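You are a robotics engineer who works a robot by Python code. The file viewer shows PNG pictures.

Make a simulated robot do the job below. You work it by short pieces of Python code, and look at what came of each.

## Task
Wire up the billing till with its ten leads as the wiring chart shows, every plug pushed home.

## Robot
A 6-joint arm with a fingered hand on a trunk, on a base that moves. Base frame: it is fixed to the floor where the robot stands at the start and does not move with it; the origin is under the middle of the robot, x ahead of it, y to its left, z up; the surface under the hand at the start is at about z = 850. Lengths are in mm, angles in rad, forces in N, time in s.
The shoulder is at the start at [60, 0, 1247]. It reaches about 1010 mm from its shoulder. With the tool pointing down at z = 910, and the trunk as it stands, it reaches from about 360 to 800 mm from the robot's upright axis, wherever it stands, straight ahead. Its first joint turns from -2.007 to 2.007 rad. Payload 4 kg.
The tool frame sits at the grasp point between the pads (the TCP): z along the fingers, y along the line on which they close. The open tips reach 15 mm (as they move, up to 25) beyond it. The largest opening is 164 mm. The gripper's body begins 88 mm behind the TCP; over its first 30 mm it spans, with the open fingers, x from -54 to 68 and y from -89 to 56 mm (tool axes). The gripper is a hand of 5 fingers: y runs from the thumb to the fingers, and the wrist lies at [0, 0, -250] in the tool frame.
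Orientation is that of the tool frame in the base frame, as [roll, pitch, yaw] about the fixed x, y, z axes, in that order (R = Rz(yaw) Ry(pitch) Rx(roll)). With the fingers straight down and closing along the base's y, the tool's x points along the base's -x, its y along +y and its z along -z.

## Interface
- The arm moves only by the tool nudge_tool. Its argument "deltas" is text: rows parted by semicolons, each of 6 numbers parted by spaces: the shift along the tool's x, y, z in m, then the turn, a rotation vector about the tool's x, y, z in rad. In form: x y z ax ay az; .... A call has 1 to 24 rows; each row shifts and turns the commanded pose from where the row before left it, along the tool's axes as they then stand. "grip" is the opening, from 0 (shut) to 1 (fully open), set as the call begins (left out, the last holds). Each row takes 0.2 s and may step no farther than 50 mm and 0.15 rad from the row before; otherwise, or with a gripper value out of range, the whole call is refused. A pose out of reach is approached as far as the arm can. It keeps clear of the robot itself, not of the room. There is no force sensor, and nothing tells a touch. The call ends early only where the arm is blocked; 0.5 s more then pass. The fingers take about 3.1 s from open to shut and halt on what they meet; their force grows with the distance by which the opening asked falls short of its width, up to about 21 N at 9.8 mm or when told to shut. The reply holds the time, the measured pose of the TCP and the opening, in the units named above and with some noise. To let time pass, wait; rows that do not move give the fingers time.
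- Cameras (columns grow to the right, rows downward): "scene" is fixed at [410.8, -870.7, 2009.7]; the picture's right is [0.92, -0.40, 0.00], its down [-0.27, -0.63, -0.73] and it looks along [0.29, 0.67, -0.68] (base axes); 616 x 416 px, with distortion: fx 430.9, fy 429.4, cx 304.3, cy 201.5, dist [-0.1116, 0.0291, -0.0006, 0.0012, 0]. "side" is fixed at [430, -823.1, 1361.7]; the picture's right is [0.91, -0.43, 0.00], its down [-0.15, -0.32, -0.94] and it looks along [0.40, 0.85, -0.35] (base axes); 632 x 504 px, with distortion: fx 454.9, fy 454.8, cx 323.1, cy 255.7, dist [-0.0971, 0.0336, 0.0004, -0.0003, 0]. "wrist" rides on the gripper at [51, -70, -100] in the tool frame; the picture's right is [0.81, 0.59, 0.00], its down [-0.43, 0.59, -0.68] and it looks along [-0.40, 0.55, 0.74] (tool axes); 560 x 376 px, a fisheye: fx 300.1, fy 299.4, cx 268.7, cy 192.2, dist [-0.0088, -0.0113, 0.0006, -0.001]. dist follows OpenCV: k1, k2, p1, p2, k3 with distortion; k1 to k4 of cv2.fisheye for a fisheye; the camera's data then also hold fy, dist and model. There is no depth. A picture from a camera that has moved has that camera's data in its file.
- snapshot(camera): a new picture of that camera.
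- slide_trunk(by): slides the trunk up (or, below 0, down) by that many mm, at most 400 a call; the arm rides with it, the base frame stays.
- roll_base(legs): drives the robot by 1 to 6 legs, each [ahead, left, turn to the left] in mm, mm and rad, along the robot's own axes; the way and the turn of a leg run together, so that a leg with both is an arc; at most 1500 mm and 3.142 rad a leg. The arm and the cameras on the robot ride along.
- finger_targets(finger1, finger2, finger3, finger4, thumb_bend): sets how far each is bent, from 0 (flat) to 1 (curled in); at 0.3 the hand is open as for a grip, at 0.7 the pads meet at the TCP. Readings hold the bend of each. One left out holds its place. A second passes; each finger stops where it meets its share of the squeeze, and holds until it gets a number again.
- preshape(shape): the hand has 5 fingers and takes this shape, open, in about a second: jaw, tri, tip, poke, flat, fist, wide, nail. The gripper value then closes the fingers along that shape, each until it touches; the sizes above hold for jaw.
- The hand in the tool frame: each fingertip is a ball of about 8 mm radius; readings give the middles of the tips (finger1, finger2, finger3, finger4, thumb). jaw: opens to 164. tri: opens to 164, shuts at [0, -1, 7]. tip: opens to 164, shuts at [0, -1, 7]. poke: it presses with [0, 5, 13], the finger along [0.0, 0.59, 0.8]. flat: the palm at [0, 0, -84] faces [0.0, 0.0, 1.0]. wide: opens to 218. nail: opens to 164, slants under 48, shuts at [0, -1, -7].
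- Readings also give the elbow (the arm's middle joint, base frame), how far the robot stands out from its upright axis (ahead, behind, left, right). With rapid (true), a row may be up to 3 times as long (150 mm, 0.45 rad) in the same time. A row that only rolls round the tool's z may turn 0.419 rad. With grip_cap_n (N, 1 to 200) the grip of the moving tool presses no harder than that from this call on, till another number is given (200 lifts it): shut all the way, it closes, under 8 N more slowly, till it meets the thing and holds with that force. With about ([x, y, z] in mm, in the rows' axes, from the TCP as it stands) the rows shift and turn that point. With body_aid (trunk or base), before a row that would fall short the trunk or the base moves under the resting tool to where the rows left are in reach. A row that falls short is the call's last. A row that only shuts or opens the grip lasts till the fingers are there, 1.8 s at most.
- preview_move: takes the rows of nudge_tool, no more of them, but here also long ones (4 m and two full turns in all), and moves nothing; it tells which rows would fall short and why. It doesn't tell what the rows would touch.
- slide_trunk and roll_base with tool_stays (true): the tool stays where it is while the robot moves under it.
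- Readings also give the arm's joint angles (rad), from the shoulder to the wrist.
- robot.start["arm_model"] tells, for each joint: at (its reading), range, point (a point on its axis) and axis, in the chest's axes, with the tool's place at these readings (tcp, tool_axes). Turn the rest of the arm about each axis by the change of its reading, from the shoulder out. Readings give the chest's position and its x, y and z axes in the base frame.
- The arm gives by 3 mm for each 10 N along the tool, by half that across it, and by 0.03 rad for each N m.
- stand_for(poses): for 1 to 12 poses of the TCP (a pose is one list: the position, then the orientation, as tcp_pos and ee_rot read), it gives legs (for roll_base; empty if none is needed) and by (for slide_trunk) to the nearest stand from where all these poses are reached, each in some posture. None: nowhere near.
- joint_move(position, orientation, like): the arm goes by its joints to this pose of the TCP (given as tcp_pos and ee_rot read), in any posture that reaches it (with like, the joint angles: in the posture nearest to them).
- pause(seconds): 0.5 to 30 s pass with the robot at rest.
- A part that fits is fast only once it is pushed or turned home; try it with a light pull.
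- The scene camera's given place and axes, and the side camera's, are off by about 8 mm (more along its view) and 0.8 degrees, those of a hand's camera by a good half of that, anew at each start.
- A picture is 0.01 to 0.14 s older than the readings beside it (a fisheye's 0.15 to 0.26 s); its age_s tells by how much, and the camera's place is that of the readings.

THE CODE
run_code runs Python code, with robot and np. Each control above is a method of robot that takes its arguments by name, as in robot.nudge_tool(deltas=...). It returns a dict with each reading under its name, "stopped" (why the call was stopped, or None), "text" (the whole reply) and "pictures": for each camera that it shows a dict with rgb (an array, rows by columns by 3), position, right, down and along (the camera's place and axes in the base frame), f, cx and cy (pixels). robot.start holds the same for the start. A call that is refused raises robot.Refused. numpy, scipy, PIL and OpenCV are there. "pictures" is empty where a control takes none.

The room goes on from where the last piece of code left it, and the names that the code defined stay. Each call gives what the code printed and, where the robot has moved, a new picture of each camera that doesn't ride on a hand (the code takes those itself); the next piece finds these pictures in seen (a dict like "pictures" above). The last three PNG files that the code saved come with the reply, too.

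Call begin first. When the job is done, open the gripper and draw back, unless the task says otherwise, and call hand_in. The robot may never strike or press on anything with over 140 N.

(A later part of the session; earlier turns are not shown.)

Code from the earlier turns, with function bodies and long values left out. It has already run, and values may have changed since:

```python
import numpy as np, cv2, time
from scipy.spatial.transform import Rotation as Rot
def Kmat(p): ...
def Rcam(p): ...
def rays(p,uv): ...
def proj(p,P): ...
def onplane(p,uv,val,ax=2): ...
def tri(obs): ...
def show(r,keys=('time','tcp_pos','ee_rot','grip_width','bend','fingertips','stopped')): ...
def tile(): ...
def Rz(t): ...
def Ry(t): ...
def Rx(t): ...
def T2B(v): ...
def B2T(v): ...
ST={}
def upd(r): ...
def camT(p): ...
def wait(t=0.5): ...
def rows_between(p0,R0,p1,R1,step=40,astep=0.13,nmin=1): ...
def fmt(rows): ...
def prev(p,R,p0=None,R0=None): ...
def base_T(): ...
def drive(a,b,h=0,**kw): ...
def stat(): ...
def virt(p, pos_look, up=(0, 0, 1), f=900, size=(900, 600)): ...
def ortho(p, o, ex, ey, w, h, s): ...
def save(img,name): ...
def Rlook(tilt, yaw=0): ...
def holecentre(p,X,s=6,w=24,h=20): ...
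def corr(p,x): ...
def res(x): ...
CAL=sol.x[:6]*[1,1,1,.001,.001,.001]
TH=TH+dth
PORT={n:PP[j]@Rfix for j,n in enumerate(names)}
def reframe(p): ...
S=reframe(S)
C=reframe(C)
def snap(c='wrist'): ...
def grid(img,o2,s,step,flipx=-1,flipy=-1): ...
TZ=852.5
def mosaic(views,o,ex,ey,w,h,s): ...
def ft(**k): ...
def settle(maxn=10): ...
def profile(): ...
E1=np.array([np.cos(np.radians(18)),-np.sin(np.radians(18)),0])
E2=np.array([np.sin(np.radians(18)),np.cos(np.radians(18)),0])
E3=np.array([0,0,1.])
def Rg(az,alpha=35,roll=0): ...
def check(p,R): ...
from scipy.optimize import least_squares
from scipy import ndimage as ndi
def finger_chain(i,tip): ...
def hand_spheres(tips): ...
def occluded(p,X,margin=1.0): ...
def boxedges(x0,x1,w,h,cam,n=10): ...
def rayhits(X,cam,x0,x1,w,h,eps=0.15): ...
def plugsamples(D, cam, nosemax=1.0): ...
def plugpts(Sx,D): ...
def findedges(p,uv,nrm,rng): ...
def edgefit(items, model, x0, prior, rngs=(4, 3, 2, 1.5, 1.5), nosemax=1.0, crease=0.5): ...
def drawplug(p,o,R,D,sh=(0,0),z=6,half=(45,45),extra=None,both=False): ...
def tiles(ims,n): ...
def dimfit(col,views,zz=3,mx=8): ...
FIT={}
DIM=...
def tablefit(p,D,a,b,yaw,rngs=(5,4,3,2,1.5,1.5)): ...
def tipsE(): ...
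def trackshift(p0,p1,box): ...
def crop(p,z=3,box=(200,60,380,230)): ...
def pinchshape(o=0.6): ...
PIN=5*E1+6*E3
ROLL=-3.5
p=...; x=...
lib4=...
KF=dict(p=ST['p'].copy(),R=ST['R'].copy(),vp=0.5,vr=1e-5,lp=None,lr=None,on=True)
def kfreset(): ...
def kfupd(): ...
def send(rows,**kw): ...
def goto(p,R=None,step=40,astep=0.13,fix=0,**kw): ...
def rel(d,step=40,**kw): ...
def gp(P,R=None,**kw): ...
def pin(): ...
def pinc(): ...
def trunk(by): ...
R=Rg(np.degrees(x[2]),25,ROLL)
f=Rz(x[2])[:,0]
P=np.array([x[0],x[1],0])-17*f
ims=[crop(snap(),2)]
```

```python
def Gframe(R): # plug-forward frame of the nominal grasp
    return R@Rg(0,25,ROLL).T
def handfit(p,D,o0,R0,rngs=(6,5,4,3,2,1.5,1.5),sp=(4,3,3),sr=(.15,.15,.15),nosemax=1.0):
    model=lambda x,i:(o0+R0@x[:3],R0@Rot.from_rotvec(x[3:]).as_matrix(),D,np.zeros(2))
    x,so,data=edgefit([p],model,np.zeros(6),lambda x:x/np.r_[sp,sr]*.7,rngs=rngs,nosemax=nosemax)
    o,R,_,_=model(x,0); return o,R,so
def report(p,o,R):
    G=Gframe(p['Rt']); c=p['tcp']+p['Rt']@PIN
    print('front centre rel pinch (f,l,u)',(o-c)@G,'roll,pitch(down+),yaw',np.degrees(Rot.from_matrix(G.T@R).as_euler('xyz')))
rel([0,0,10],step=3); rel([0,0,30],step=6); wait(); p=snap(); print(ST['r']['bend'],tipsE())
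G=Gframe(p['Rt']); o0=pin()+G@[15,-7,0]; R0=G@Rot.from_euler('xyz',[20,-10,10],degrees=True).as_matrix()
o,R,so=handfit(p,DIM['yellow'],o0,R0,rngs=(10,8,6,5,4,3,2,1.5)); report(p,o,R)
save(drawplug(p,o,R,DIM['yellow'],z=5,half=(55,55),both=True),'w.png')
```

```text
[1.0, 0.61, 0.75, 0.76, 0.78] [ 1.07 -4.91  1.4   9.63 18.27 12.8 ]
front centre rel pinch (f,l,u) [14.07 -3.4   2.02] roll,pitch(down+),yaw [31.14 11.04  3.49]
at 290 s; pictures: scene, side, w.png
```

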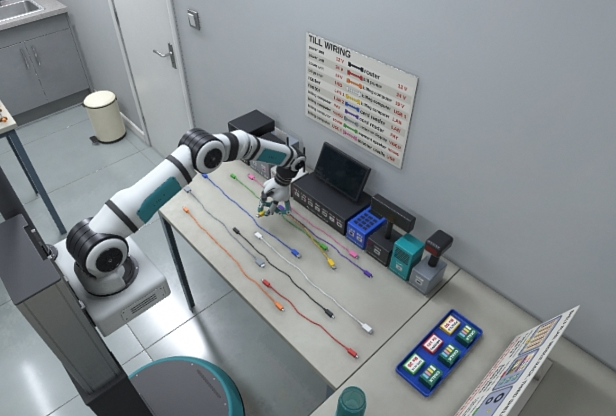

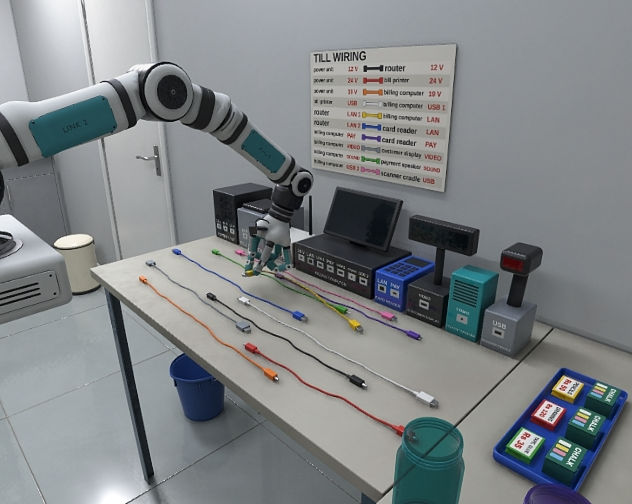

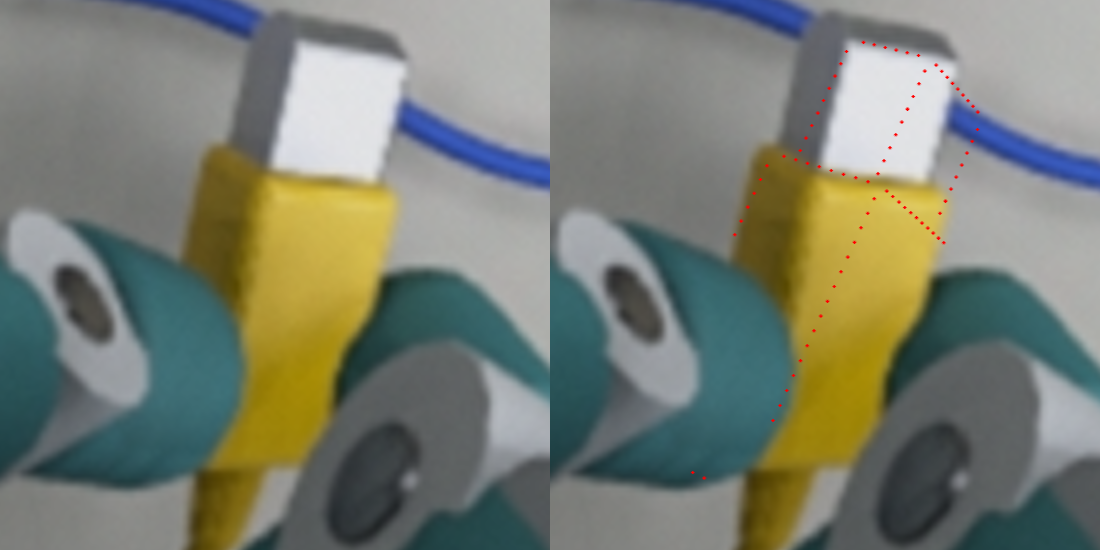

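```python
R=Rg(78,27,ROLL)
gp([785,45,890],R,step=15,astep=0.08); wait(); print(tipsE()); ims=[crop(snap(),2)]
gp([785,45,866],R,step=8); wait(); ims.append(crop(snap(),2))
ft(finger2=0.6,thumb_bend=0.6); settle(); print(tipsE()); ims.append(crop(snap(),2))
rel([0,0,15]); wait(); p=snap(); ims.append(crop(p,2))
save(tiles(ims,4),'w.png'); print(pin())
```

```text
[ 1.07 -4.91  1.4  11.27 17.75 13.1 ]
[  8.07 -24.51   4.5    9.09  26.72   7.2 ]
[784.81  44.46 881.32]
at 300 s; pictures: scene, side, w.png
```

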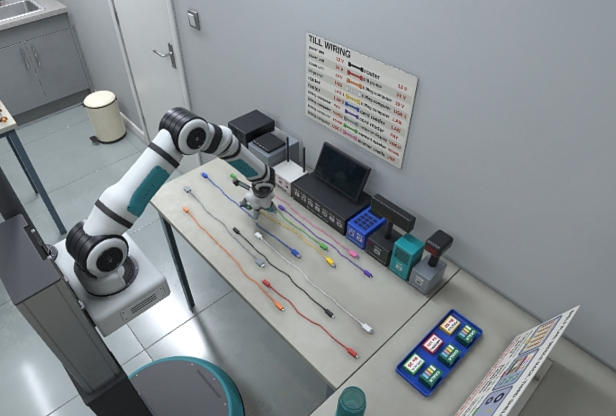

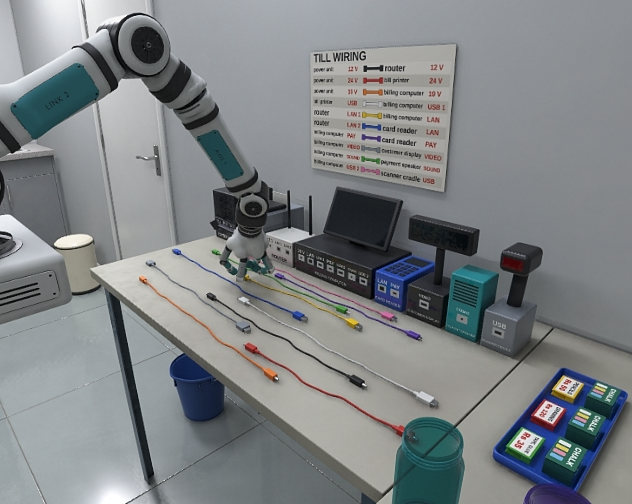

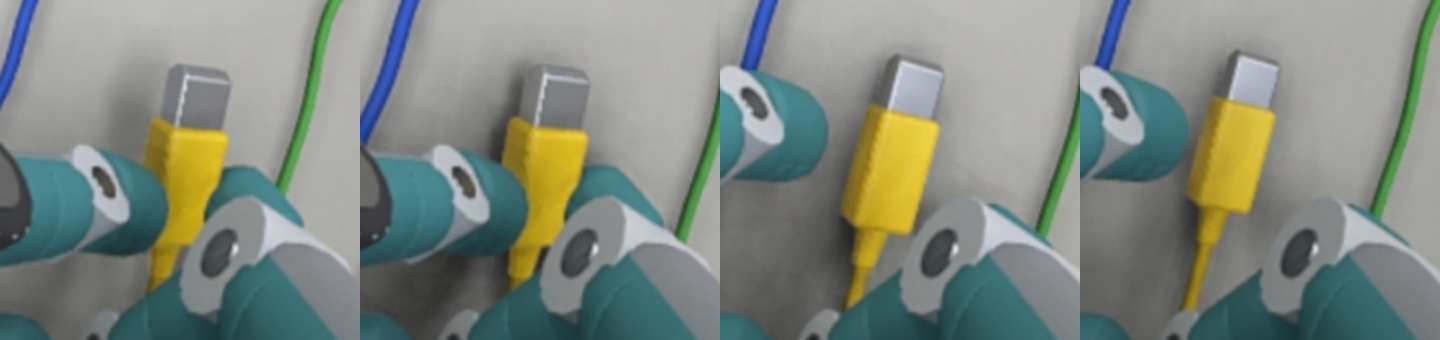

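```python
def guess(p,front,back,h):
    a,b=onplane(p,[front,back],TZ+h); return a[0],a[1],np.arctan2(a[1]-b[1],a[0]-b[0])
g=guess(p,(200+(1250-1080)/2,60+105/2),(200+(1228-1080)/2,60+208/2),11); print(g)
x,im=tablefit(p,DIM['yellow'],*g,rngs=(6,4,3,2,1.5)); print(x)
R=Rg(np.degrees(x[2]),25,ROLL); f=Rz(x[2])[:,0]; P=np.array([x[0],x[1],0])-15*f
gp(P+[0,0,880],R,fix=1); wait(); p=snap(); x,im=tablefit(p,DIM['yellow'],*x); print(x)
R=Rg(np.degrees(x[2]),25,ROLL); f=Rz(x[2])[:,0]; P=np.array([x[0],x[1],0])-15*f
gp(P+[0,0,866],R); gp(P+[0,0,862],R); wait(); print(pin(),pinc(),tipsE())
ims=[crop(snap(),2)]
ft(finger2=0.64,thumb_bend=0.645); wait(); print(ST['r']['bend'],tipsE()); ims.append(crop(snap(),2))
ft(finger2=0.74); print(ST['r']['bend'],tipsE())
for i in range(2):
    wait(); print(ST['r']['bend'],tipsE()); ims.append(crop(snap(),2))
rel([0,0,10],step=3); wait(); print(ST['r']['bend'],tipsE()); ims.append(crop(snap(),2))
rel([0,0,25],step=6); wait(); print(ST['r']['bend'],tipsE()); ims.append(crop(snap(),2))
save(tiles(ims,3),'w.png')
```

```text
(np.float64(788.9474430187564), np.float64(65.37343279116931), np.float64(1.7341953403242802))
[789.03  65.58   1.68]
[788.22  66.02   1.67]
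[790.36  50.84 860.81] [789.82  51.06 861.7 ] [  8.07 -24.51   4.5    9.09  26.72   7.2 ]
[1.0, 0.64, 0.75, 0.76, 0.65] [  5.87 -17.75   5.1    6.16  19.56   7.5 ]
[1.0, 0.7, 0.75, 0.76, 0.64] [  6.07 -17.38   4.1    1.3    8.62   6.  ]
[1.0, 0.7, 0.75, 0.76, 0.64] [  5.28 -16.9    3.     1.3    8.62   6.  ]
[1.0, 0.7, 0.75, 0.76, 0.64] [  5.28 -16.9    3.     1.3    8.62   6.  ]
[1.0, 0.7, 0.75, 0.76, 0.64] [  5.   -16.67   3.2    1.85  10.17   5.6 ]
[1.0, 0.7, 0.75, 0.76, 0.64] [  4.97 -16.26   3.2    1.85  10.17   5.6 ]
at 311 s; pictures: scene, side, w.png
```

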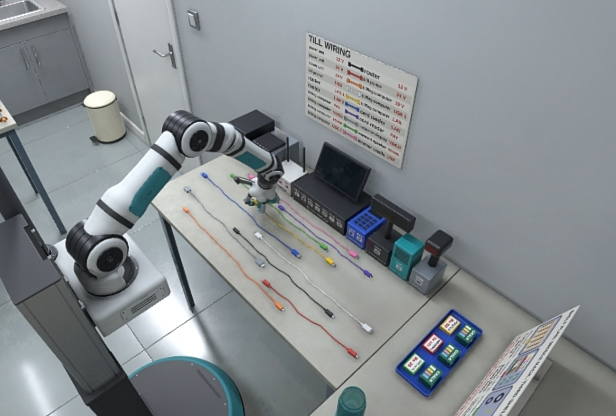

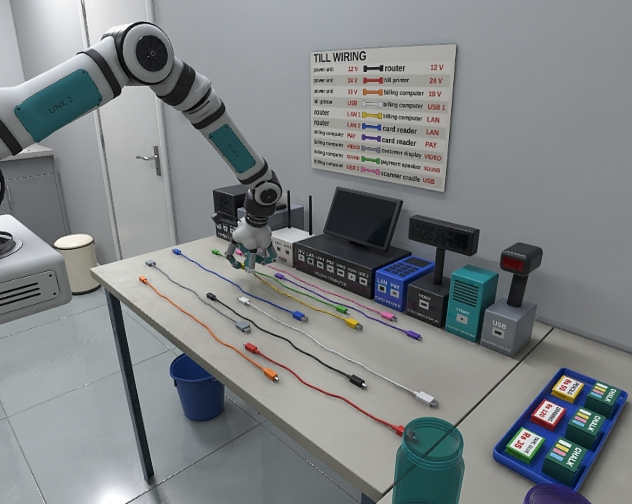

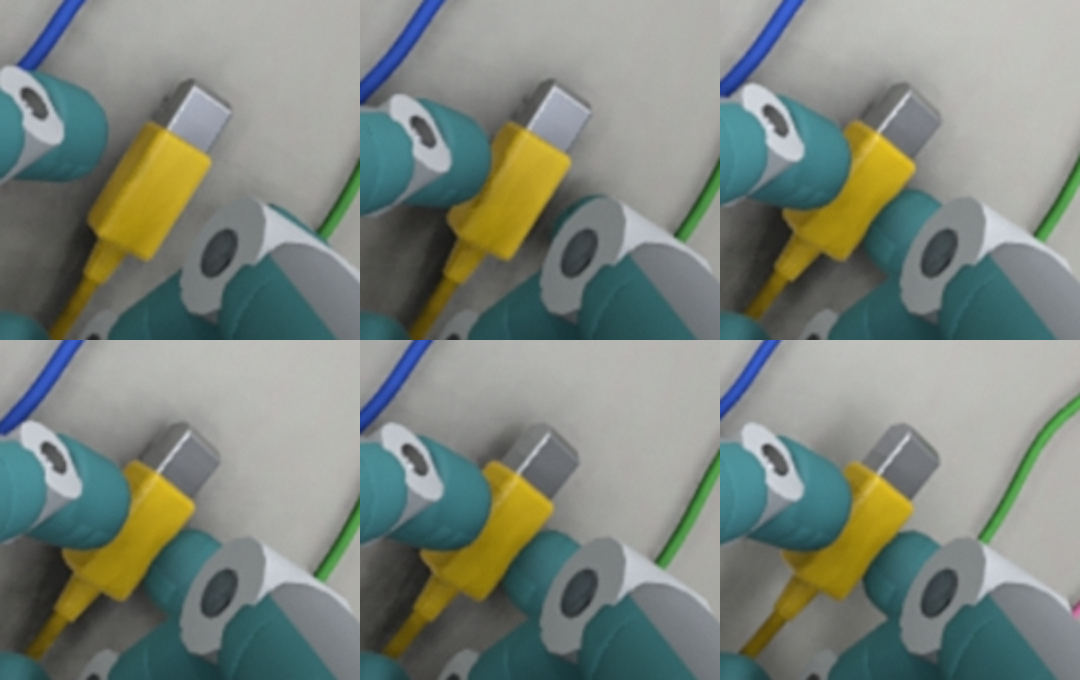

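```python
def snapavg(n=3):
    ps=[]
    for i in range(n):
        if i: wait()
        ps.append(snap())
    p=ps[-1]; p['rgb']=np.mean([q['rgb'].astype(float) for q in ps],0).round().astype(np.uint8); return p
def edgescore(p,o,R,D,nosemax=1.0):
    cam=(p['position']-o)@R; Sx=plugsamples(D,cam,nosemax); X=plugpts(Sx,D)@R.T+o; k=~occluded(p,X); Sx=Sx[k]; X=X[k]
    uv=proj(p,X); t=proj(p,X+Sx[:,4:7]@R.T*.5)-uv; t/=np.linalg.norm(t,axis=1)[:,None]+1e-9; n=np.stack([-t[:,1],t[:,0]],1)
    off,pk=findedges(p,uv,n,2); return np.mean(np.minimum(pk,12)/12*np.exp(-(off/.7)**2))
def handfit_ms(p,D,o0,R0,n=10,sp=(4,3,2),sr=(.25,.2,.15),seed=0,nosemax=1.0,verbose=True):
    rs=np.random.RandomState(seed); out=[]
    model=lambda x,i:(o0+R0@x[:3],R0@Rot.from_rotvec(x[3:]).as_matrix(),D,np.zeros(2))
    sg=np.r_[sp,sr]
    for k in range(n):
        x0=rs.randn(6)*sg*(0.5 if k else 0)
        x,so,data=edgefit([p],model,x0,lambda x:x/sg*.7,rngs=(7,5,4,3,2,1.5,1.5),nosemax=nosemax)
        o,R,_,_=model(x,0); out.append((edgescore(p,o,R,D,nosemax)-0.01*np.sum((x/sg)**2),o,R))
    out.sort(key=lambda t:-t[0])
    if verbose:
        for sc,o,R in out[:3]: print('%.2f'%sc,end=' '); report(p,o,R)
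    return out[0][1],out[0][2]
p=snapavg(); G=Gframe(p['Rt'])
o,R=handfit_ms(p,DIM['yellow'],pin()+G@[15,2,-3],G)
save(drawplug(p,o,R,DIM['yellow'],z=6,half=(50,50),both=True),'w.png')
```

```text
0.48 front centre rel pinch (f,l,u) [13.26  0.99 -5.13] roll,pitch(down+),yaw [ 9.01 -1.05 -5.95]
0.48 front centre rel pinch (f,l,u) [13.26  0.98 -5.13] roll,pitch(down+),yaw [ 9.01 -1.05 -5.95]
0.48 front centre rel pinch (f,l,u) [13.27  1.01 -5.07] roll,pitch(down+),yaw [ 9.01 -1.14 -5.89]
at 312 s; pictures: scene, side, w.png
```

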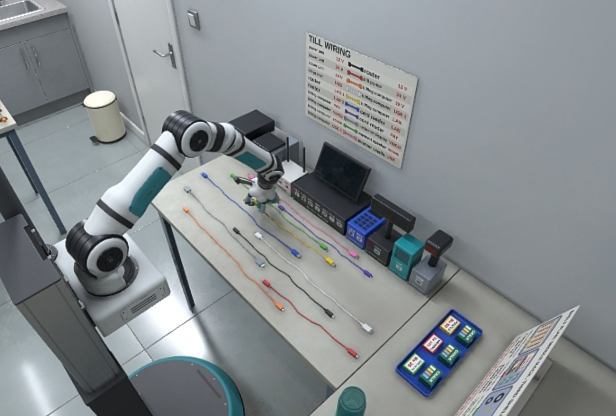

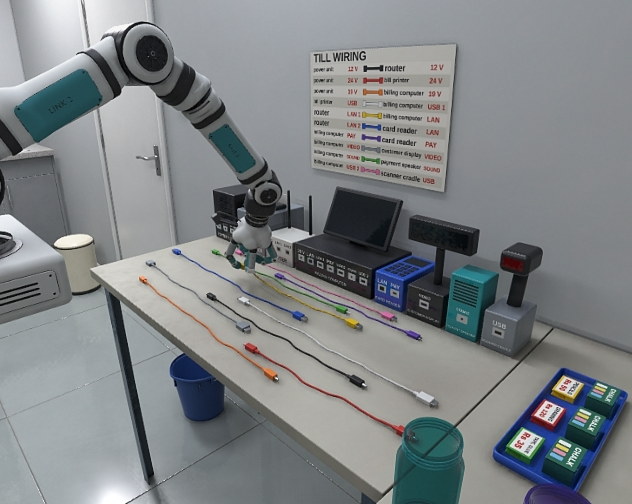

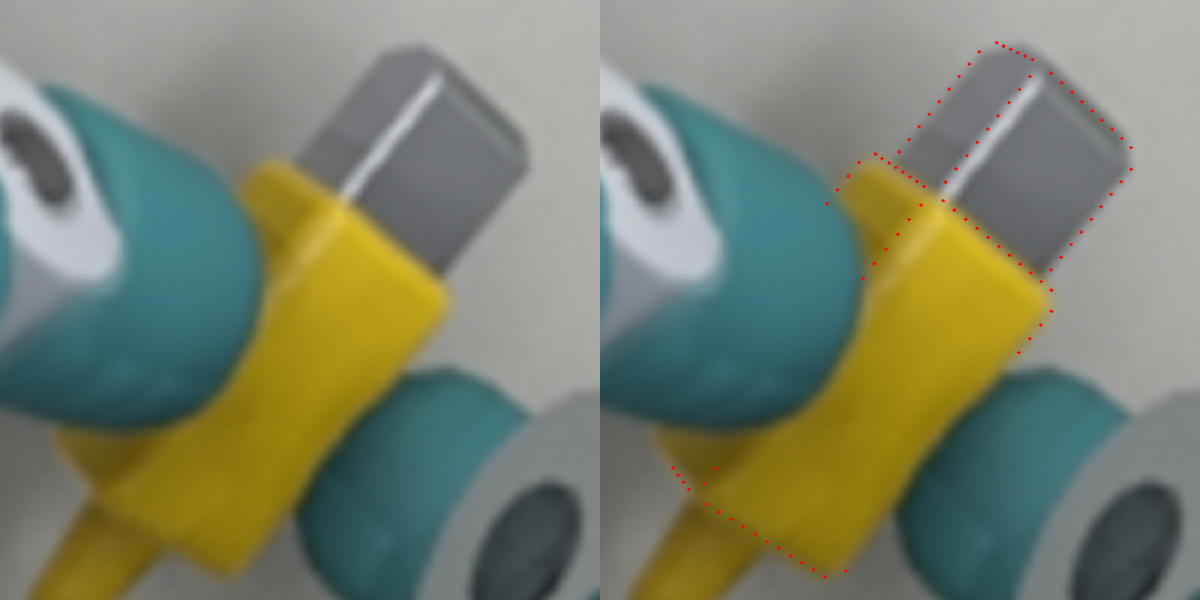

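```python
trunk(-120)
p0=snap()
R=Rg(96,25,ROLL); P=np.array([797,345,880])
if check(P-R@PIN,R):
    gp([797,120,885],R,step=15); gp(P,R,step=15); wait(); p1=snap(); print(tipsE()); stat()
    save(tiles([crop(p0),crop(p1)],2),'w.png')
```

```text
[  5.09 -16.64   2.3    1.85  10.17   5.6 ]
t 320.7 p [798.08 338.4  885.8 ] z [ 0.02  0.42 -0.91] y [ 0.98 -0.18 -0.07] q [-0.51, 1.059, 0.0, 0.984, 0.475, 0.904, 0.464] base [ 126.86 -127.16    0.02] chest 1124.7
at 321 s; pictures: scene, side, w.png
```

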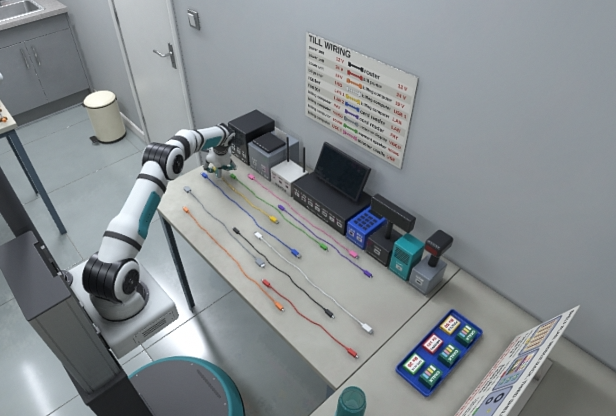

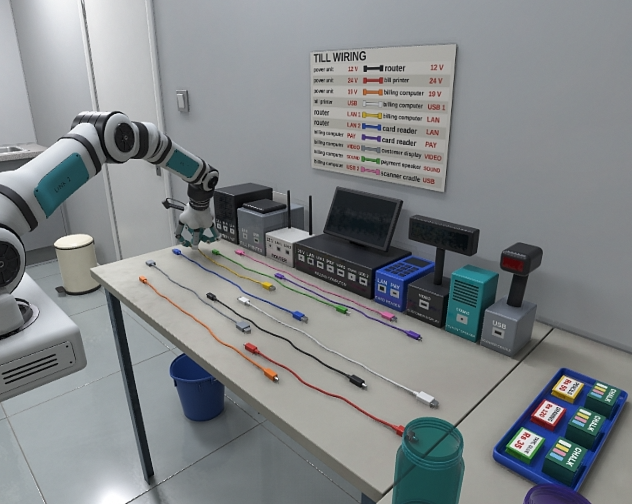

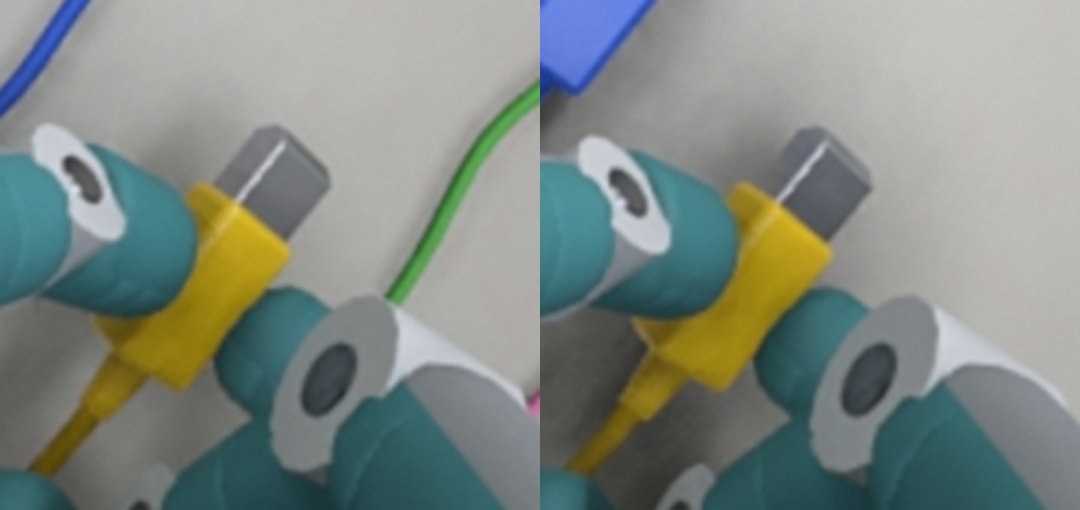

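```python
gp([797,345,864],step=6); wait()
ft(finger2=0.6,thumb_bend=0.6); settle(); print(tipsE())
rel([0,0,20],step=10); wait(); p=snap(); save(crop(p),'w.png')
gp([760,250,960]); gp([740,-100,980],Rg(45,25,ROLL)); stat()
gp([760,-200,980],Rg(0,25,ROLL)); stat()
for az,P in [(-90,[860,-357,900]),(-90,[898,-357,862])]:
    R=Rg(az,25,ROLL); print(prev(np.array(P)-R@PIN,R))
```

```text
[  7.91 -24.35   4.2    8.9   27.29   7.  ]
t 329.6 p [ 735.22 -104.66  982.1 ] z [ 0.33  0.26 -0.91] y [ 0.48 -0.87 -0.08] q [0.112, 0.295, 0.0, 2.007, 0.55, 0.583, 0.571] base [ 126.86 -127.16    0.02] chest 1124.3
t 331.6 p [ 751.92 -199.37  984.7 ] z [ 0.43 -0.06 -0.9 ] y [-0.28 -0.96 -0.07] q [0.147, 0.281, 0.0, 2.021, -0.012, 0.393, 1.763] base [ 126.95 -127.19    0.02] chest 1124.3
would fall short: row 3, 4 (row 3: joint 6 at its end (1 is at the shoulder); short by 32.0 mm and 0.262 rad; another posture of the arm reaches the last pose; with body_aid the robot looks for a place from which the rows are in reach)
fingertips at the last pose, as now bent (base frame): [[918.0, -9.0, 936.0], [906.0, -66.0, 902.0], [903.0, -20.0, 922.0], [933.0, -10.0, 922.0], [955.0, -47.0, 900.0]]
would fall short: row 3, 4 (row 3: joint 6 at its end (1 is at the shoulder); short by 46.0 mm and 0.314 rad; another posture of the arm reaches the last pose; with body_aid the robot looks for a place from which the rows are in reach)
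fingertips at the last pose, as now bent (base frame): [[954.0, 4.0, 898.0], [942.0, -53.0, 863.0], [939.0, -8.0, 884.0], [969.0, 3.0, 883.0], [991.0, -34.0, 862.0]]
at 332 s; pictures: scene, side, w.png
```

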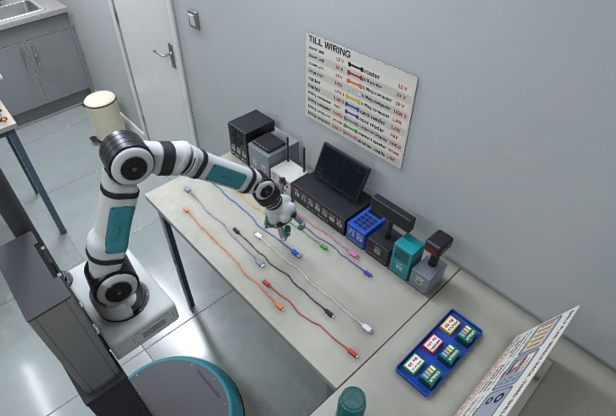

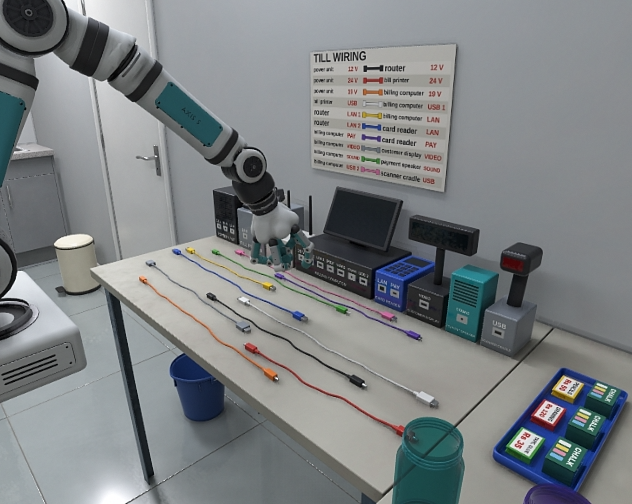

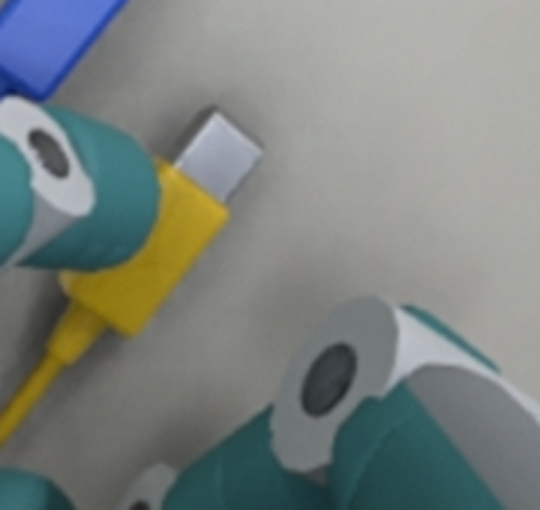

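```python
def blob(p,uv,r=7):
    u,v=np.round(uv).astype(int); w=p['rgb'][v-r:v+r+1,u-r-3:u+r+4].astype(float); ch=w.max(2)-w.min(2); m=ndi.binary_opening(ch>0.55*ch.max(),np.ones((3,3)))
    if not m.any(): m=ch>0.55*ch.max()
    cy,cx=ndi.center_of_mass(m*ch); return np.array([u-r-3+cx,v-r+cy])
pts=[];
approx={'pink':[((240,254),(251,177)),((387,316),(353,254))],'purple':[((279,276),(281,208)),((413,335),(367,273))],'green':[((216,252),(233,176)),((341,310),(323,246))],'yellow':[((264,286),(271,220)),((381,342),(346,280))],'blue':[((176,252),(204,175)),((299,316),(295,253))]}
oS=[];oC=[]
for col,ap in approx.items():
    for s_ in (0,1):
        x=FIT[col][3*s_:3*s_+3]; X=np.array([x[0]-13.5*np.cos(x[2]),x[1]-13.5*np.sin(x[2]),TZ+DIM[col][2]/2])
        oS.append((X,blob(S,ap[s_][0],6))); oC.append((X,blob(C,ap[s_][1],5)))
for n,uv in dict(scUSB=(120+1134/3,170+487/3),sSND=(120+1025/3,170+447/3),dVID=(120+912/3,170+402/3),cUSB2=(120+729/3,170+335/3),c19=(120+544/3,170+262/3),pr24=(120+375/3,170+198/3)).items(): oS.append((PORT[n],np.array(uv)-.33))
oS.append((np.array([937,424,1019.]),np.array([120+279/3,170+59/3])-.33)); oC.append((np.array([937,424,1019.]),np.array([130+294/3,90+96/3])-.33))
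for n,uv in dict(scUSB=(130+868/3,90+575/3),sSND=(130+806/3,90+529/3),dVID=(130+741/3,90+484/3)).items(): oC.append((PORT[n],np.array(uv)-.33))
FIX={}
for nm,p_,ob in (('side',S,oS),('scene',C,oC)):
    X=np.array([o[0] for o in ob]); U=np.array([o[1] for o in ob])
    so=least_squares(lambda x:np.r_[(proj(corr(p_,x),X)-U).ravel(),x[:3]/10*.5,x[3:]/.015*.5],np.zeros(6),loss='soft_l1'); FIX[nm]=so.x; print(nm,so.x*[1,1,1,1e3,1e3,1e3],np.abs(so.fun[:-6]).mean(),np.abs(so.fun[:-6]).max())
S2=corr(S,FIX['side']); C2=corr(C,FIX['scene'])
sp=lambda u,v:(120+u/3-.33,170+v/3-.33); cp=lambda u,v:(130+u/3-.33,90+v/3-.33)
for nm,a,b in [('disp top front left',(869,146),(724,325)),('disp top front right',(1060,187),(843,398)),('disp bot front right',(1055,258),(840,428)),('scan head red',(1176,280),(904,481)),('mon tl',(650,50),(585,157)),('mon tr',(840,93),(720,238)),('mon br',(797,243),(678,333)),('ant R top',(571,78),(522,173)),('spk top fl',(995,308),(793,460)),('pr lid fl',(370,104),(367,153)),('tab corner',(-86,298),(46,313))]:
    print(nm,*tri([(S2,sp(*a)),(C2,cp(*b))]))
def snap(c='wrist'):
    q=camT(robot.snapshot(camera=c)['pictures'][c]); q['tcp']=ST['p'].copy(); q['Rt']=ST['R'].copy(); q['tips']=np.array(ST['r']['fingertips'])
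    return corr(q,CAL if c=='wrist' else FIX[c])
lib5=r'''
AM=robot.start['arm_model']; JI=[0,1,3,4,5,6]
JA=np.array(AM['axis'])[JI]; JA/=np.linalg.norm(JA,axis=1)[:,None]; JP=np.array(AM['point'])[JI]; J0=np.array(AM['at'])[JI]; JR=np.array(AM['range'])[JI]
def fk(q,base):
    R=np.eye(3); t=np.zeros(3); ax=[];pt=[]
    for i in range(6):
        ax.append(R@JA[i]); pt.append(R@JP[i]+t)
        Ri=Rot.from_rotvec(JA[i]*(q[i]-J0[i])).as_matrix(); t=t+R@(JP[i]-Ri@JP[i]); R=R@Ri
    B=Rz(base[2]); o=np.array([base[0],base[1],base[3]])
    return B@(R@np.array(AM['tcp'])+t)+o,B@R@np.array(AM['tool_axes']).T,np.array(ax)@B.T,np.array(pt)@B.T+o
def curbase(): return np.r_[base_T(),ST['r']['chest position'][2]]
def curq(): return np.array(ST['r']['joint angles'])[JI]
def ik(p,R,base,q0):
    q=np.array(q0,float)
    for it in range(60):
        x,Rx_,ax,pt=fk(q,base); e=np.r_[p-x,300*Rot.from_matrix(R@Rx_.T).as_rotvec()]
        if np.abs(e).max()<.3: return q
        J=np.r_[np.cross(ax,x-pt).T,300*ax.T]; d=np.linalg.solve(J.T@J+100*np.eye(6),J.T@e); q+=d*min(1,.3/np.abs(d).max())
    return None
def ikg(P,R,base,az):
    return ik(np.array(P,float)-R@PIN,R,base,[-np.arctan2(P[1]-base[1],P[0]-base[0])+base[2],.7,1.5,0,.8,1.8-np.radians(az)])
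def margin(q):
    if q is None: return -9
    return min((q-JR[:,0]).min(),(JR[:,1]-q).min(),abs(q[4])-.15,q[2]-.45)
'''
open('lib5.py','w').write(lib5); exec(lib5)
x_,R_,_,_=fk(curq(),curbase()); print(x_,ST['p'],Rot.from_matrix(R_.T@ST['R']).magnitude())
```

```text
side [ 6.52  7.53 15.34 -1.11 -0.1  -3.44] 0.2856192003747329 0.9474289231761759
scene [ 7.63  7.71 -2.64  9.96  0.75 -2.88] 0.20794789618102832 0.9742845337372046
disp top front left [ 968.17 -351.54 1070.34] [array([-0.3, -0. ]), array([0.2, 0. ])]
disp top front right [ 968.49 -509.33 1074.75] [array([0.5, 0.1]), array([-0.3, -0.1])]
disp bot front right [ 980.76 -506.86 1019.78] [array([0.8, 0.1]), array([-0.5, -0.2])]
scan head red [ 952.15 -604.61 1039.03] [array([0.9, 0.2]), array([-0.5, -0.2])]
mon tl [1072.86  -26.68 1076.88] [array([0.8, 0. ]), array([-0.6, -0. ])]
mon tr [1076.14 -247.91 1073.91] [array([0.9, 0.1]), array([-0.7, -0.1])]
mon br [1027.08 -244.19  950.2 ] [array([-0.3, -0. ]), array([0.2, 0. ])]
ant R top [1018.81   28.73 1048.98] [array([ 0.1, -0. ]), array([-0.1, -0. ])]
spk top fl [ 931.74 -489.91  991.78] [array([0., 0.]), array([-0., -0.])]
pr lid fl [948.42 267.7  992.23] [array([-0.1,  0. ]), array([ 0.1, -0. ])]
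tab corner [510.73 447.64 840.65] [array([-0.1,  0. ]), array([ 0.1, -0. ])]
[ 751.73 -198.4   986.84] [ 751.92 -199.37  984.7 ] 0.0038118896923017573
at 332 s; pictures: none, as the robot has not moved
```

```python
lib6=r'''
BOX={'pu':(937,1090,296,425,1020),'pr':(937,1090,151,286,981),'prlid':(946,1090,160,276,995),'paper':(1000,1090,180,265,1040),'ro':(937,1030,13,142,932),'ant':(1010,1030,20,135,1052),'comp':(937,1090,-273,3,934),'mon':(1020,1090,-250,-22,1080),
'cr':(937,1060,-366,-287,936),'dbase':(937,1030,-471,-382,932),'dpole':(970,1000,-440,-412,1030),'dhead':(964,1005,-512,-345,1078,1012),'spk':(937,1020,-557,-486,993),'sc':(937,1030,-638,-566,934),'scpole':(965,1005,-618,-586,1030),'schead':(946,1020,-634,-572,1068,1012),'bottle':(370,500,-810,-690,1040)}
def hand_all(tips):
    s=hand_spheres(tips); s[:,3]-=np.where(np.arange(len(s))%27>=18,np.linspace(0,2,9)[np.arange(len(s))%9]*1.0,0)
    ex=[[54.6,-75,-106.7,18,5],[40,-55,-118,10,5],[45,-62,-135,8,5]]
    for a in np.arange(0,6.28,.5):
        ex+=[[42*np.cos(a),42*np.sin(a),-99,13,6],[32*np.cos(a),32*np.sin(a),-122,13,6]]
    ex+=[[0,0,-165,36,7],[0,0,-200,45,7],[0,0,-250,55,7]]
    return np.vstack([s,ex])
PARTS=['f1','f2','f3','f4','th','cam','palm','wrist']
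def clearance(P,R,tips=None,verbose=True):
    tips=ST['r']['fingertips'] if tips is None else tips
    s=hand_all(tips); X=(s[:,:3]-PIN)@R.T+np.array(P,float); out=[]
    for n,b in BOX.items():
        lo=np.array([b[0],b[2],b[5] if len(b)>5 else 800]); hi=np.array([b[1],b[3],b[4]])
        d=np.linalg.norm(np.maximum(np.maximum(lo-X,X-hi),0),axis=1)-s[:,3]; k=d.argmin(); out.append((round(d[k],1),n,PARTS[int(s[k,4])]))
    out.sort(); tb=[round((X[:,2]-s[:,3])[s[:,4]==i].min()-TZ,1) for i in range(6)]
    if verbose: print('clear',[(float(a),b,c) for a,b,c in out[:3]],'table f1,f2,f3,f4,th,cam',np.array(tb))
    return out[0][0]
def findbase(poses,As=(120,180,230,270),Bs=range(-300,181,40),Zs=(1050,1120,1200,1280),top=5):
    out=[]; c=curbase()
    for a in As:
        for b in Bs:
            for z in Zs:
                m=9
                for P,R,az in poses:
                    m=min(m,margin(ikg(P,R,[a,b,0,z],az)))
                    if m<0: break
                if m>0: out.append((round(m,2),a,b,z))
    out.sort(reverse=True); print(out[:top]); return out
'''
open('lib6.py','w').write(lib6); exec(lib6)
clearance([917,-333,862],Rg(0,25,10))
clearance([868,-360,862],Rg(-90,25,ROLL)); clearance([868,-360,862],Rg(-70,25,ROLL))
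for n in ('pu12','pu19','pr24','sSND','scUSB','dVID','cPAY'):
    print(n,end=' '); clearance([937-17,PORT[n][1],899],Rg(0,25,ROLL))
t=time.time()
o=findbase([([868,-360,862],Rg(-90,25,ROLL),-90),([917,-333,862],Rg(0,25,10),0)],Bs=range(-60,181,40)); print(time.time()-t)
o=findbase([([868,-360,862],Rg(-70,25,ROLL),-70),([917,-333,862],Rg(0,25,10),0),([920,-602,899],Rg(0,25,ROLL),0)],Bs=range(-260,61,40))
```

```text
clear [(8.0, 'cr', 'f2'), (13.3, 'dbase', 'f2'), (19.2, 'comp', 'th')] table f1,f2,f3,f4,th,cam [ 29.3  -2.5   2.4  12.    8.5 130.7]
clear [(-1.3, 'cr', 'th'), (17.9, 'comp', 'f4'), (20.0, 'dbase', 'th')] table f1,f2,f3,f4,th,cam [ 29.7   3.9   8.5   6.2   2.9 119.7]
clear [(4.9, 'cr', 'th'), (20.7, 'dhead', 'cam'), (39.3, 'comp', 'palm')] table f1,f2,f3,f4,th,cam [ 29.7   3.9   8.5   6.2   2.9 119.7]
pu12 clear [(5.0, 'pu', 'f2'), (54.5, 'pr', 'f2'), (67.3, 'prlid', 'f2')] table f1,f2,f3,f4,th,cam [ 66.7  40.9  45.5  43.2  39.9 156.7]
pu19 clear [(-10.7, 'pu', 'cam'), (6.8, 'pr', 'f2'), (19.1, 'prlid', 'f2')] table f1,f2,f3,f4,th,cam [ 66.7  40.9  45.5  43.2  39.9 156.7]
pr24 clear [(-10.7, 'pu', 'cam'), (5.0, 'pr', 'f2'), (14.0, 'prlid', 'f2')] table f1,f2,f3,f4,th,cam [ 66.7  40.9  45.5  43.2  39.9 156.7]
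sSND clear [(5.0, 'spk', 'f2'), (10.1, 'dhead', 'cam'), (10.6, 'sc', 'f2')] table f1,f2,f3,f4,th,cam [ 66.7  40.9  45.5  43.2  39.9 156.7]
scUSB clear [(5.0, 'sc', 'f2'), (11.6, 'spk', 'th'), (15.9, 'schead', 'cam')] table f1,f2,f3,f4,th,cam [ 66.7  40.9  45.5  43.2  39.9 156.7]
dVID clear [(5.0, 'dbase', 'f2'), (10.1, 'dhead', 'cam'), (13.7, 'cr', 'th')] table f1,f2,f3,f4,th,cam [ 66.7  40.9  45.5  43.2  39.9 156.7]
cPAY clear [(5.0, 'comp', 'f2'), (66.1, 'mon', 'cam'), (82.2, 'ro', 'th')] table f1,f2,f3,f4,th,cam [ 66.7  40.9  45.5  43.2  39.9 156.7]
[(np.float64(0.0), 230, 180, 1050)]
1.6731445789337158
[]
at 332 s; pictures: none, as the robot has not moved
```

```python
def tipat(i,X,R):  # pinch-centre position that puts fingertip i at X
    return np.array(X,float)-R@(np.array(ST['r']['fingertips'][i])-PIN)
def go(P,R=None,**kw):
    R=KF['R'] if R is None else R
    if not check(np.array(P,float)-R@PIN,R): raise RuntimeError('reach')
    return gp(P,R,**kw)
R=Rg(0,25,8); P=tipat(1,[919,-352,862.3],R); print(P); clearance(P,R)
go(P+[-30,0,60],R); go(P+[-12,0,25],R,fix=1); wait(); p=snap()
x,im=tablefit(p,DIM['pink'],898,-372.8,-1.57); print(x)
save(np.hstack([im,cv2.resize(p['rgb'],(670,450))]),'w.png'); stat()
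```

```text
[ 915.04 -324.88  865.36]
clear [(10.0, 'cr', 'f2'), (17.0, 'dbase', 'f2'), (18.4, 'comp', 'th')] table f1,f2,f3,f4,th,cam [ 32.8   1.8   6.7  14.6  11.1 132.9]
[ 899.84 -375.55   -1.35]
t 335.5 p [ 896.81 -326.16  894.4 ] z [ 0.42  0.12 -0.9 ] y [-0.29 -0.92 -0.26] q [0.384, 0.866, 0.0, 1.326, 0.473, 0.628, 1.216] base [ 126.86 -127.16    0.02] chest 1123.8
at 335 s; pictures: scene, side, w.png
```

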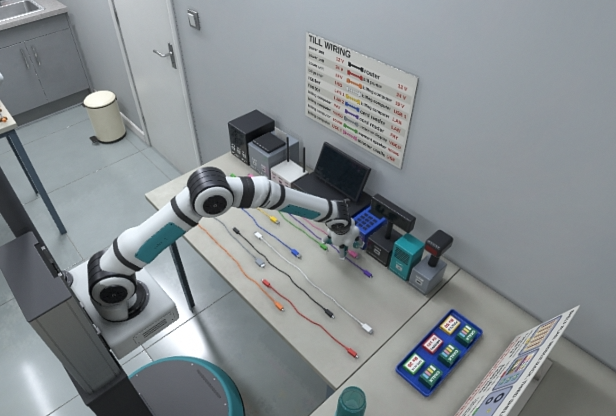

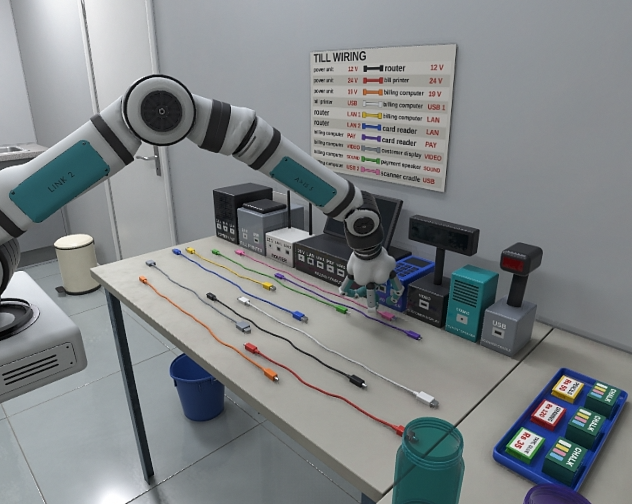

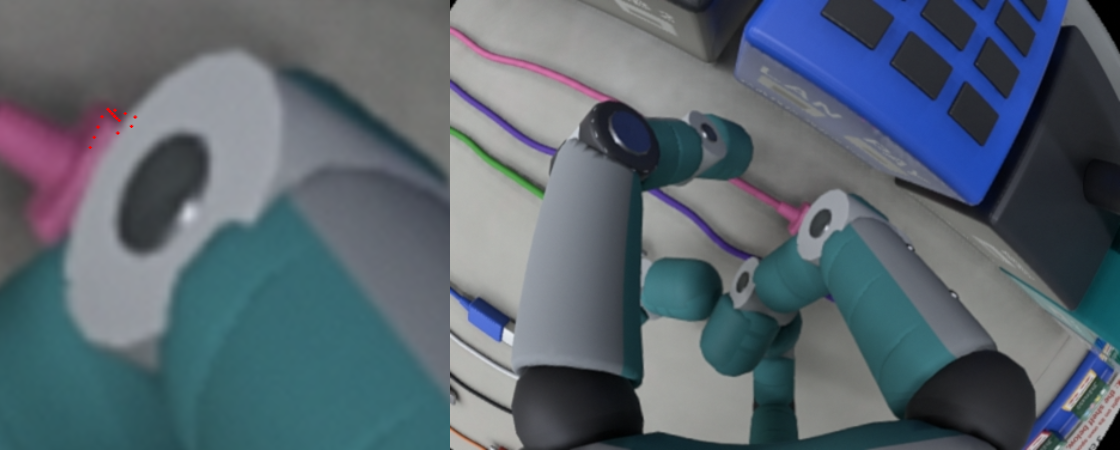

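```python
gp(P+[0,0,20],R); gp(P+[0,0,5],R,step=8); gp(P,R); wait(); print(pin(),tipsE())
rel([-24,0,0],step=3); wait(); print(pin(),tipsE())
rel([2,0,25],step=10); rel([-20,-35,10]); wait(); p=snap()
def top(p,c,w=160,h=120,s=4,z=None,step=20):
    z=TZ+8 if z is None else z
    return grid(ortho(p,[c[0]+h/2,c[1]+w/2,z],[0,-1,0],[-1,0,0],w,h,s),(c[1]+w/2,c[0]+h/2),s,step)
save(top(p,(880,-350)),'w.png')
```

```text
[ 916.14 -323.91  866.2 ] [  7.91 -24.35   4.2    8.9   27.29   7.  ]
[ 892.36 -323.44  865.8 ] [  7.91 -24.35   4.2    8.9   27.29   7.  ]
at 343 s; pictures: scene, side, w.png
```

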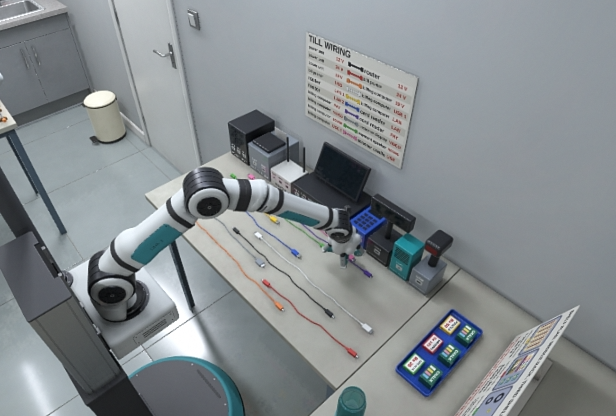

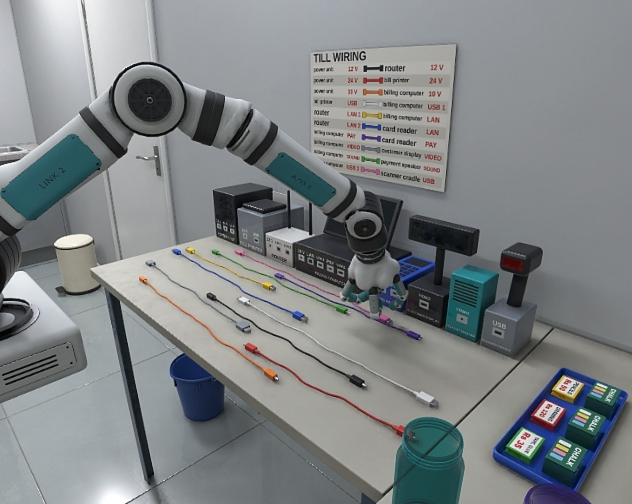

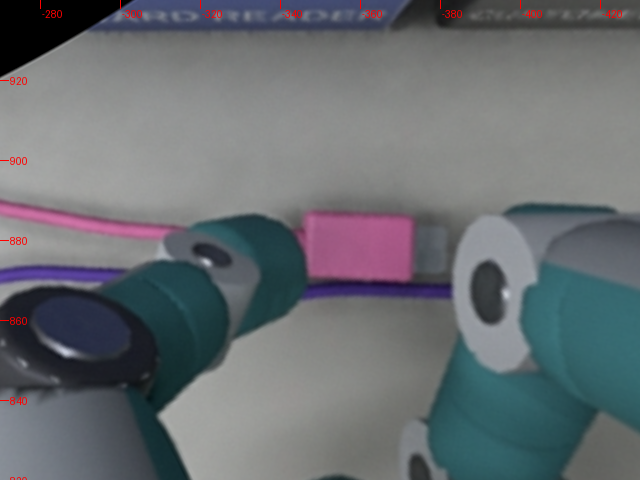

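```python
def rake(X0,d,R,i=1,zt=861.6,step=3):
    P=tipat(i,[X0[0],X0[1],zt],R); clearance(P,R)
    go(P+[0,0,25],R,fix=1); gp(P+[0,0,5],R,step=8); gp(P,R); wait(); print(pin()-P,tipsE())
    for dd in np.atleast_2d(d): rel([dd[0],dd[1],0],step=step)
    wait(); print(tipsE()); u=np.r_[dd,0]/np.linalg.norm(dd); rel(-2*u); rel([0,0,25],step=10)
rake([900,-356],[-21,0],R)
rake([874,-402],[-42,0],R,zt=861.0)
rel([0,-10,30]); wait(); p=snap()
save(top(p,(850,-380),200,150),'w.png')
```

```text
clear [(29.0, 'cr', 'f2'), (34.8, 'dbase', 'f2'), (37.8, 'comp', 'th')] table f1,f2,f3,f4,th,cam [ 32.1   1.1   6.   13.9  10.4 132.2]
[-0.44  0.17 -0.66] [  7.91 -24.35   4.2    8.9   27.29   7.  ]
[  7.91 -24.35   4.2    8.9   27.29   7.  ]
clear [(55.0, 'dbase', 'f2'), (57.1, 'cr', 'th'), (60.9, 'dhead', 'cam')] table f1,f2,f3,f4,th,cam [ 31.5   0.5   5.4  13.3   9.8 131.6]
[-0.64  0.84  0.03] [  6.83 -21.33   0.1    8.9   27.29   7.  ]
[  7.78 -24.6    4.7    9.12  27.25   5.9 ]
at 359 s; pictures: scene, side, w.png
```

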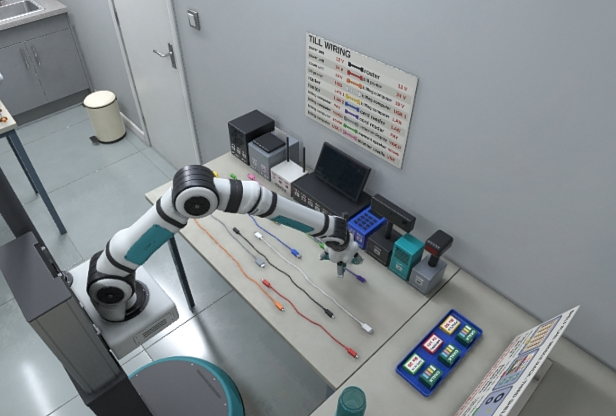

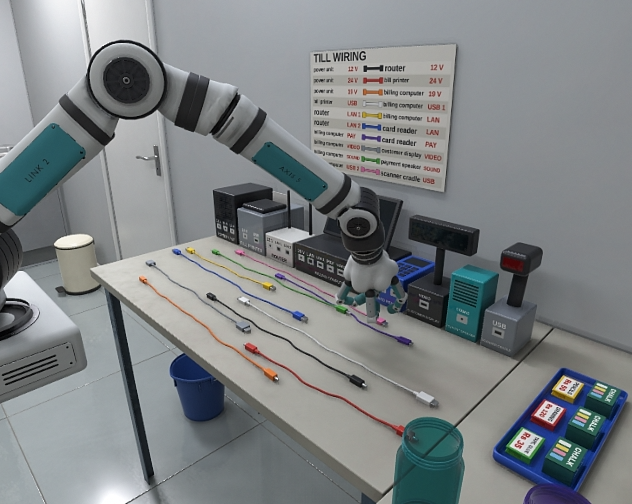

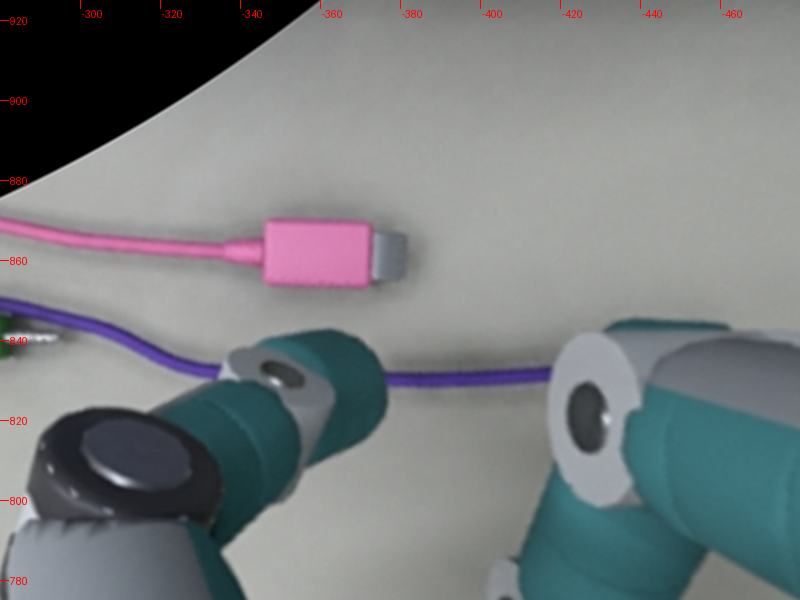

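```python
def drive2(a,b,stays=False):
    r=drive(a,b,curbase()[2],tool_stays=stays) if stays else drive(a,b,curbase()[2]); wait(); kfreset(); stat()
FW=Rg(0,25,ROLL).T@np.array([1.,0,0])
def wristpose(P,j4,j5,az,q0):
    base=curbase()
    def f(v):
        x,R,_,_=fk([v[0],v[1],v[2],j4,j5,v[3]],base); w=R@FW; d=np.arctan2(w[1],w[0])-np.radians(az)
        return np.r_[x+R@PIN-P,200*((d+np.pi)%(2*np.pi)-np.pi)]
    v=least_squares(f,[q0[0],q0[1],q0[2],q0[5]]).x; q=np.array([v[0],v[1],v[2],j4,j5,v[3]]); x,R,_,_=fk(q,base); return q,x,R
def follow(poses,step=25,astep=0.1):
    rows=[]; p0,R0=KF['p'],KF['R']
    for x,R in poses: rows+=rows_between(p0,R0,x,R,step,astep); p0,R0=x,R
    return send(rows)
def jpath(P1,j4,j5,az1,n=10):
    q=curq(); P0=pinc(); w=KF['R']@FW; az0=np.degrees(np.arctan2(w[1],w[0])); a4,a5=q[3],q[4]; out=[]
    for t in np.linspace(0,1,n+1)[1:]:
        q,x,R=wristpose(P0+(np.array(P1)-P0)*t,a4+(j4-a4)*t,a5+(j5-a5)*t,az0+(az1-az0)*t,q); out.append((x,R,q))
    return out
def jmove(x,R,q):
    like=[float(v) for v in (q[0],q[1],0,q[2],q[3],q[4],q[5])]
    r=upd(robot.joint_move(position=[float(v) for v in T2B(x)],orientation=[float(v) for v in Rot.from_matrix(Rz(TH)@R).as_euler('xyz')],like=like)); wait(); kfreset(); return r
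gp([740,-330,1000],Rg(0,25,ROLL))
drive2(200,-290)
trunk(130); stat()
pa=jpath([800,-400,960],0.0,0.06,0)
for x,R,q in pa[::3]: print(q,R[:,2]); clearance(x+R@PIN,R)
```

```text
t 362.8 p [ 805.77 -487.88 1006.5 ] z [ 0.42 -0.05 -0.91] y [-0.27 -0.96 -0.08] q [0.424, 0.29, 0.0, 1.948, 0.253, 0.494, 1.269] base [ 195.48 -290.01    0.02] chest 1124.0
t 365.9 p [ 805.77 -488.2  1005.2 ] z [ 0.42 -0.05 -0.91] y [-0.27 -0.96 -0.08] q [0.424, 0.531, 0.0, 1.99, 0.55, 0.23, 0.955] base [ 195.48 -290.01    0.02] chest 1253.5
[0.4  0.54 1.99 0.5  0.21 1.03] [ 0.42 -0.05 -0.91]
clear [(113.9, 'spk', 'f2'), (126.2, 'dhead', 'cam'), (132.3, 'dbase', 'th')] table f1,f2,f3,f4,th,cam [165.5 140.7 144.5 142.1 138.  255.2]
[0.34 0.55 2.02 0.33 0.16 1.23] [ 0.4  -0.07 -0.91]
clear [(117.6, 'spk', 'f2'), (123.9, 'dhead', 'cam'), (130.1, 'dbase', 'f2')] table f1,f2,f3,f4,th,cam [153.4 128.6 133.2 129.8 124.9 241. ]
[0.28 0.56 2.06 0.16 0.11 1.45] [ 0.4  -0.08 -0.91]
clear [(124.7, 'dhead', 'cam'), (125.3, 'spk', 'f2'), (128.9, 'dbase', 'f2')] table f1,f2,f3,f4,th,cam [140.9 116.3 121.  117.1 112.1 227.7]
[0.23 0.57 2.09 0.   0.06 1.66] [ 0.41 -0.08 -0.91]
clear [(128.3, 'dhead', 'cam'), (129.1, 'dbase', 'f2'), (129.5, 'cr', 'th')] table f1,f2,f3,f4,th,cam [128.2 103.7 108.1 104.4  99.6 215.5]
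at 366 s; pictures: scene, side
```

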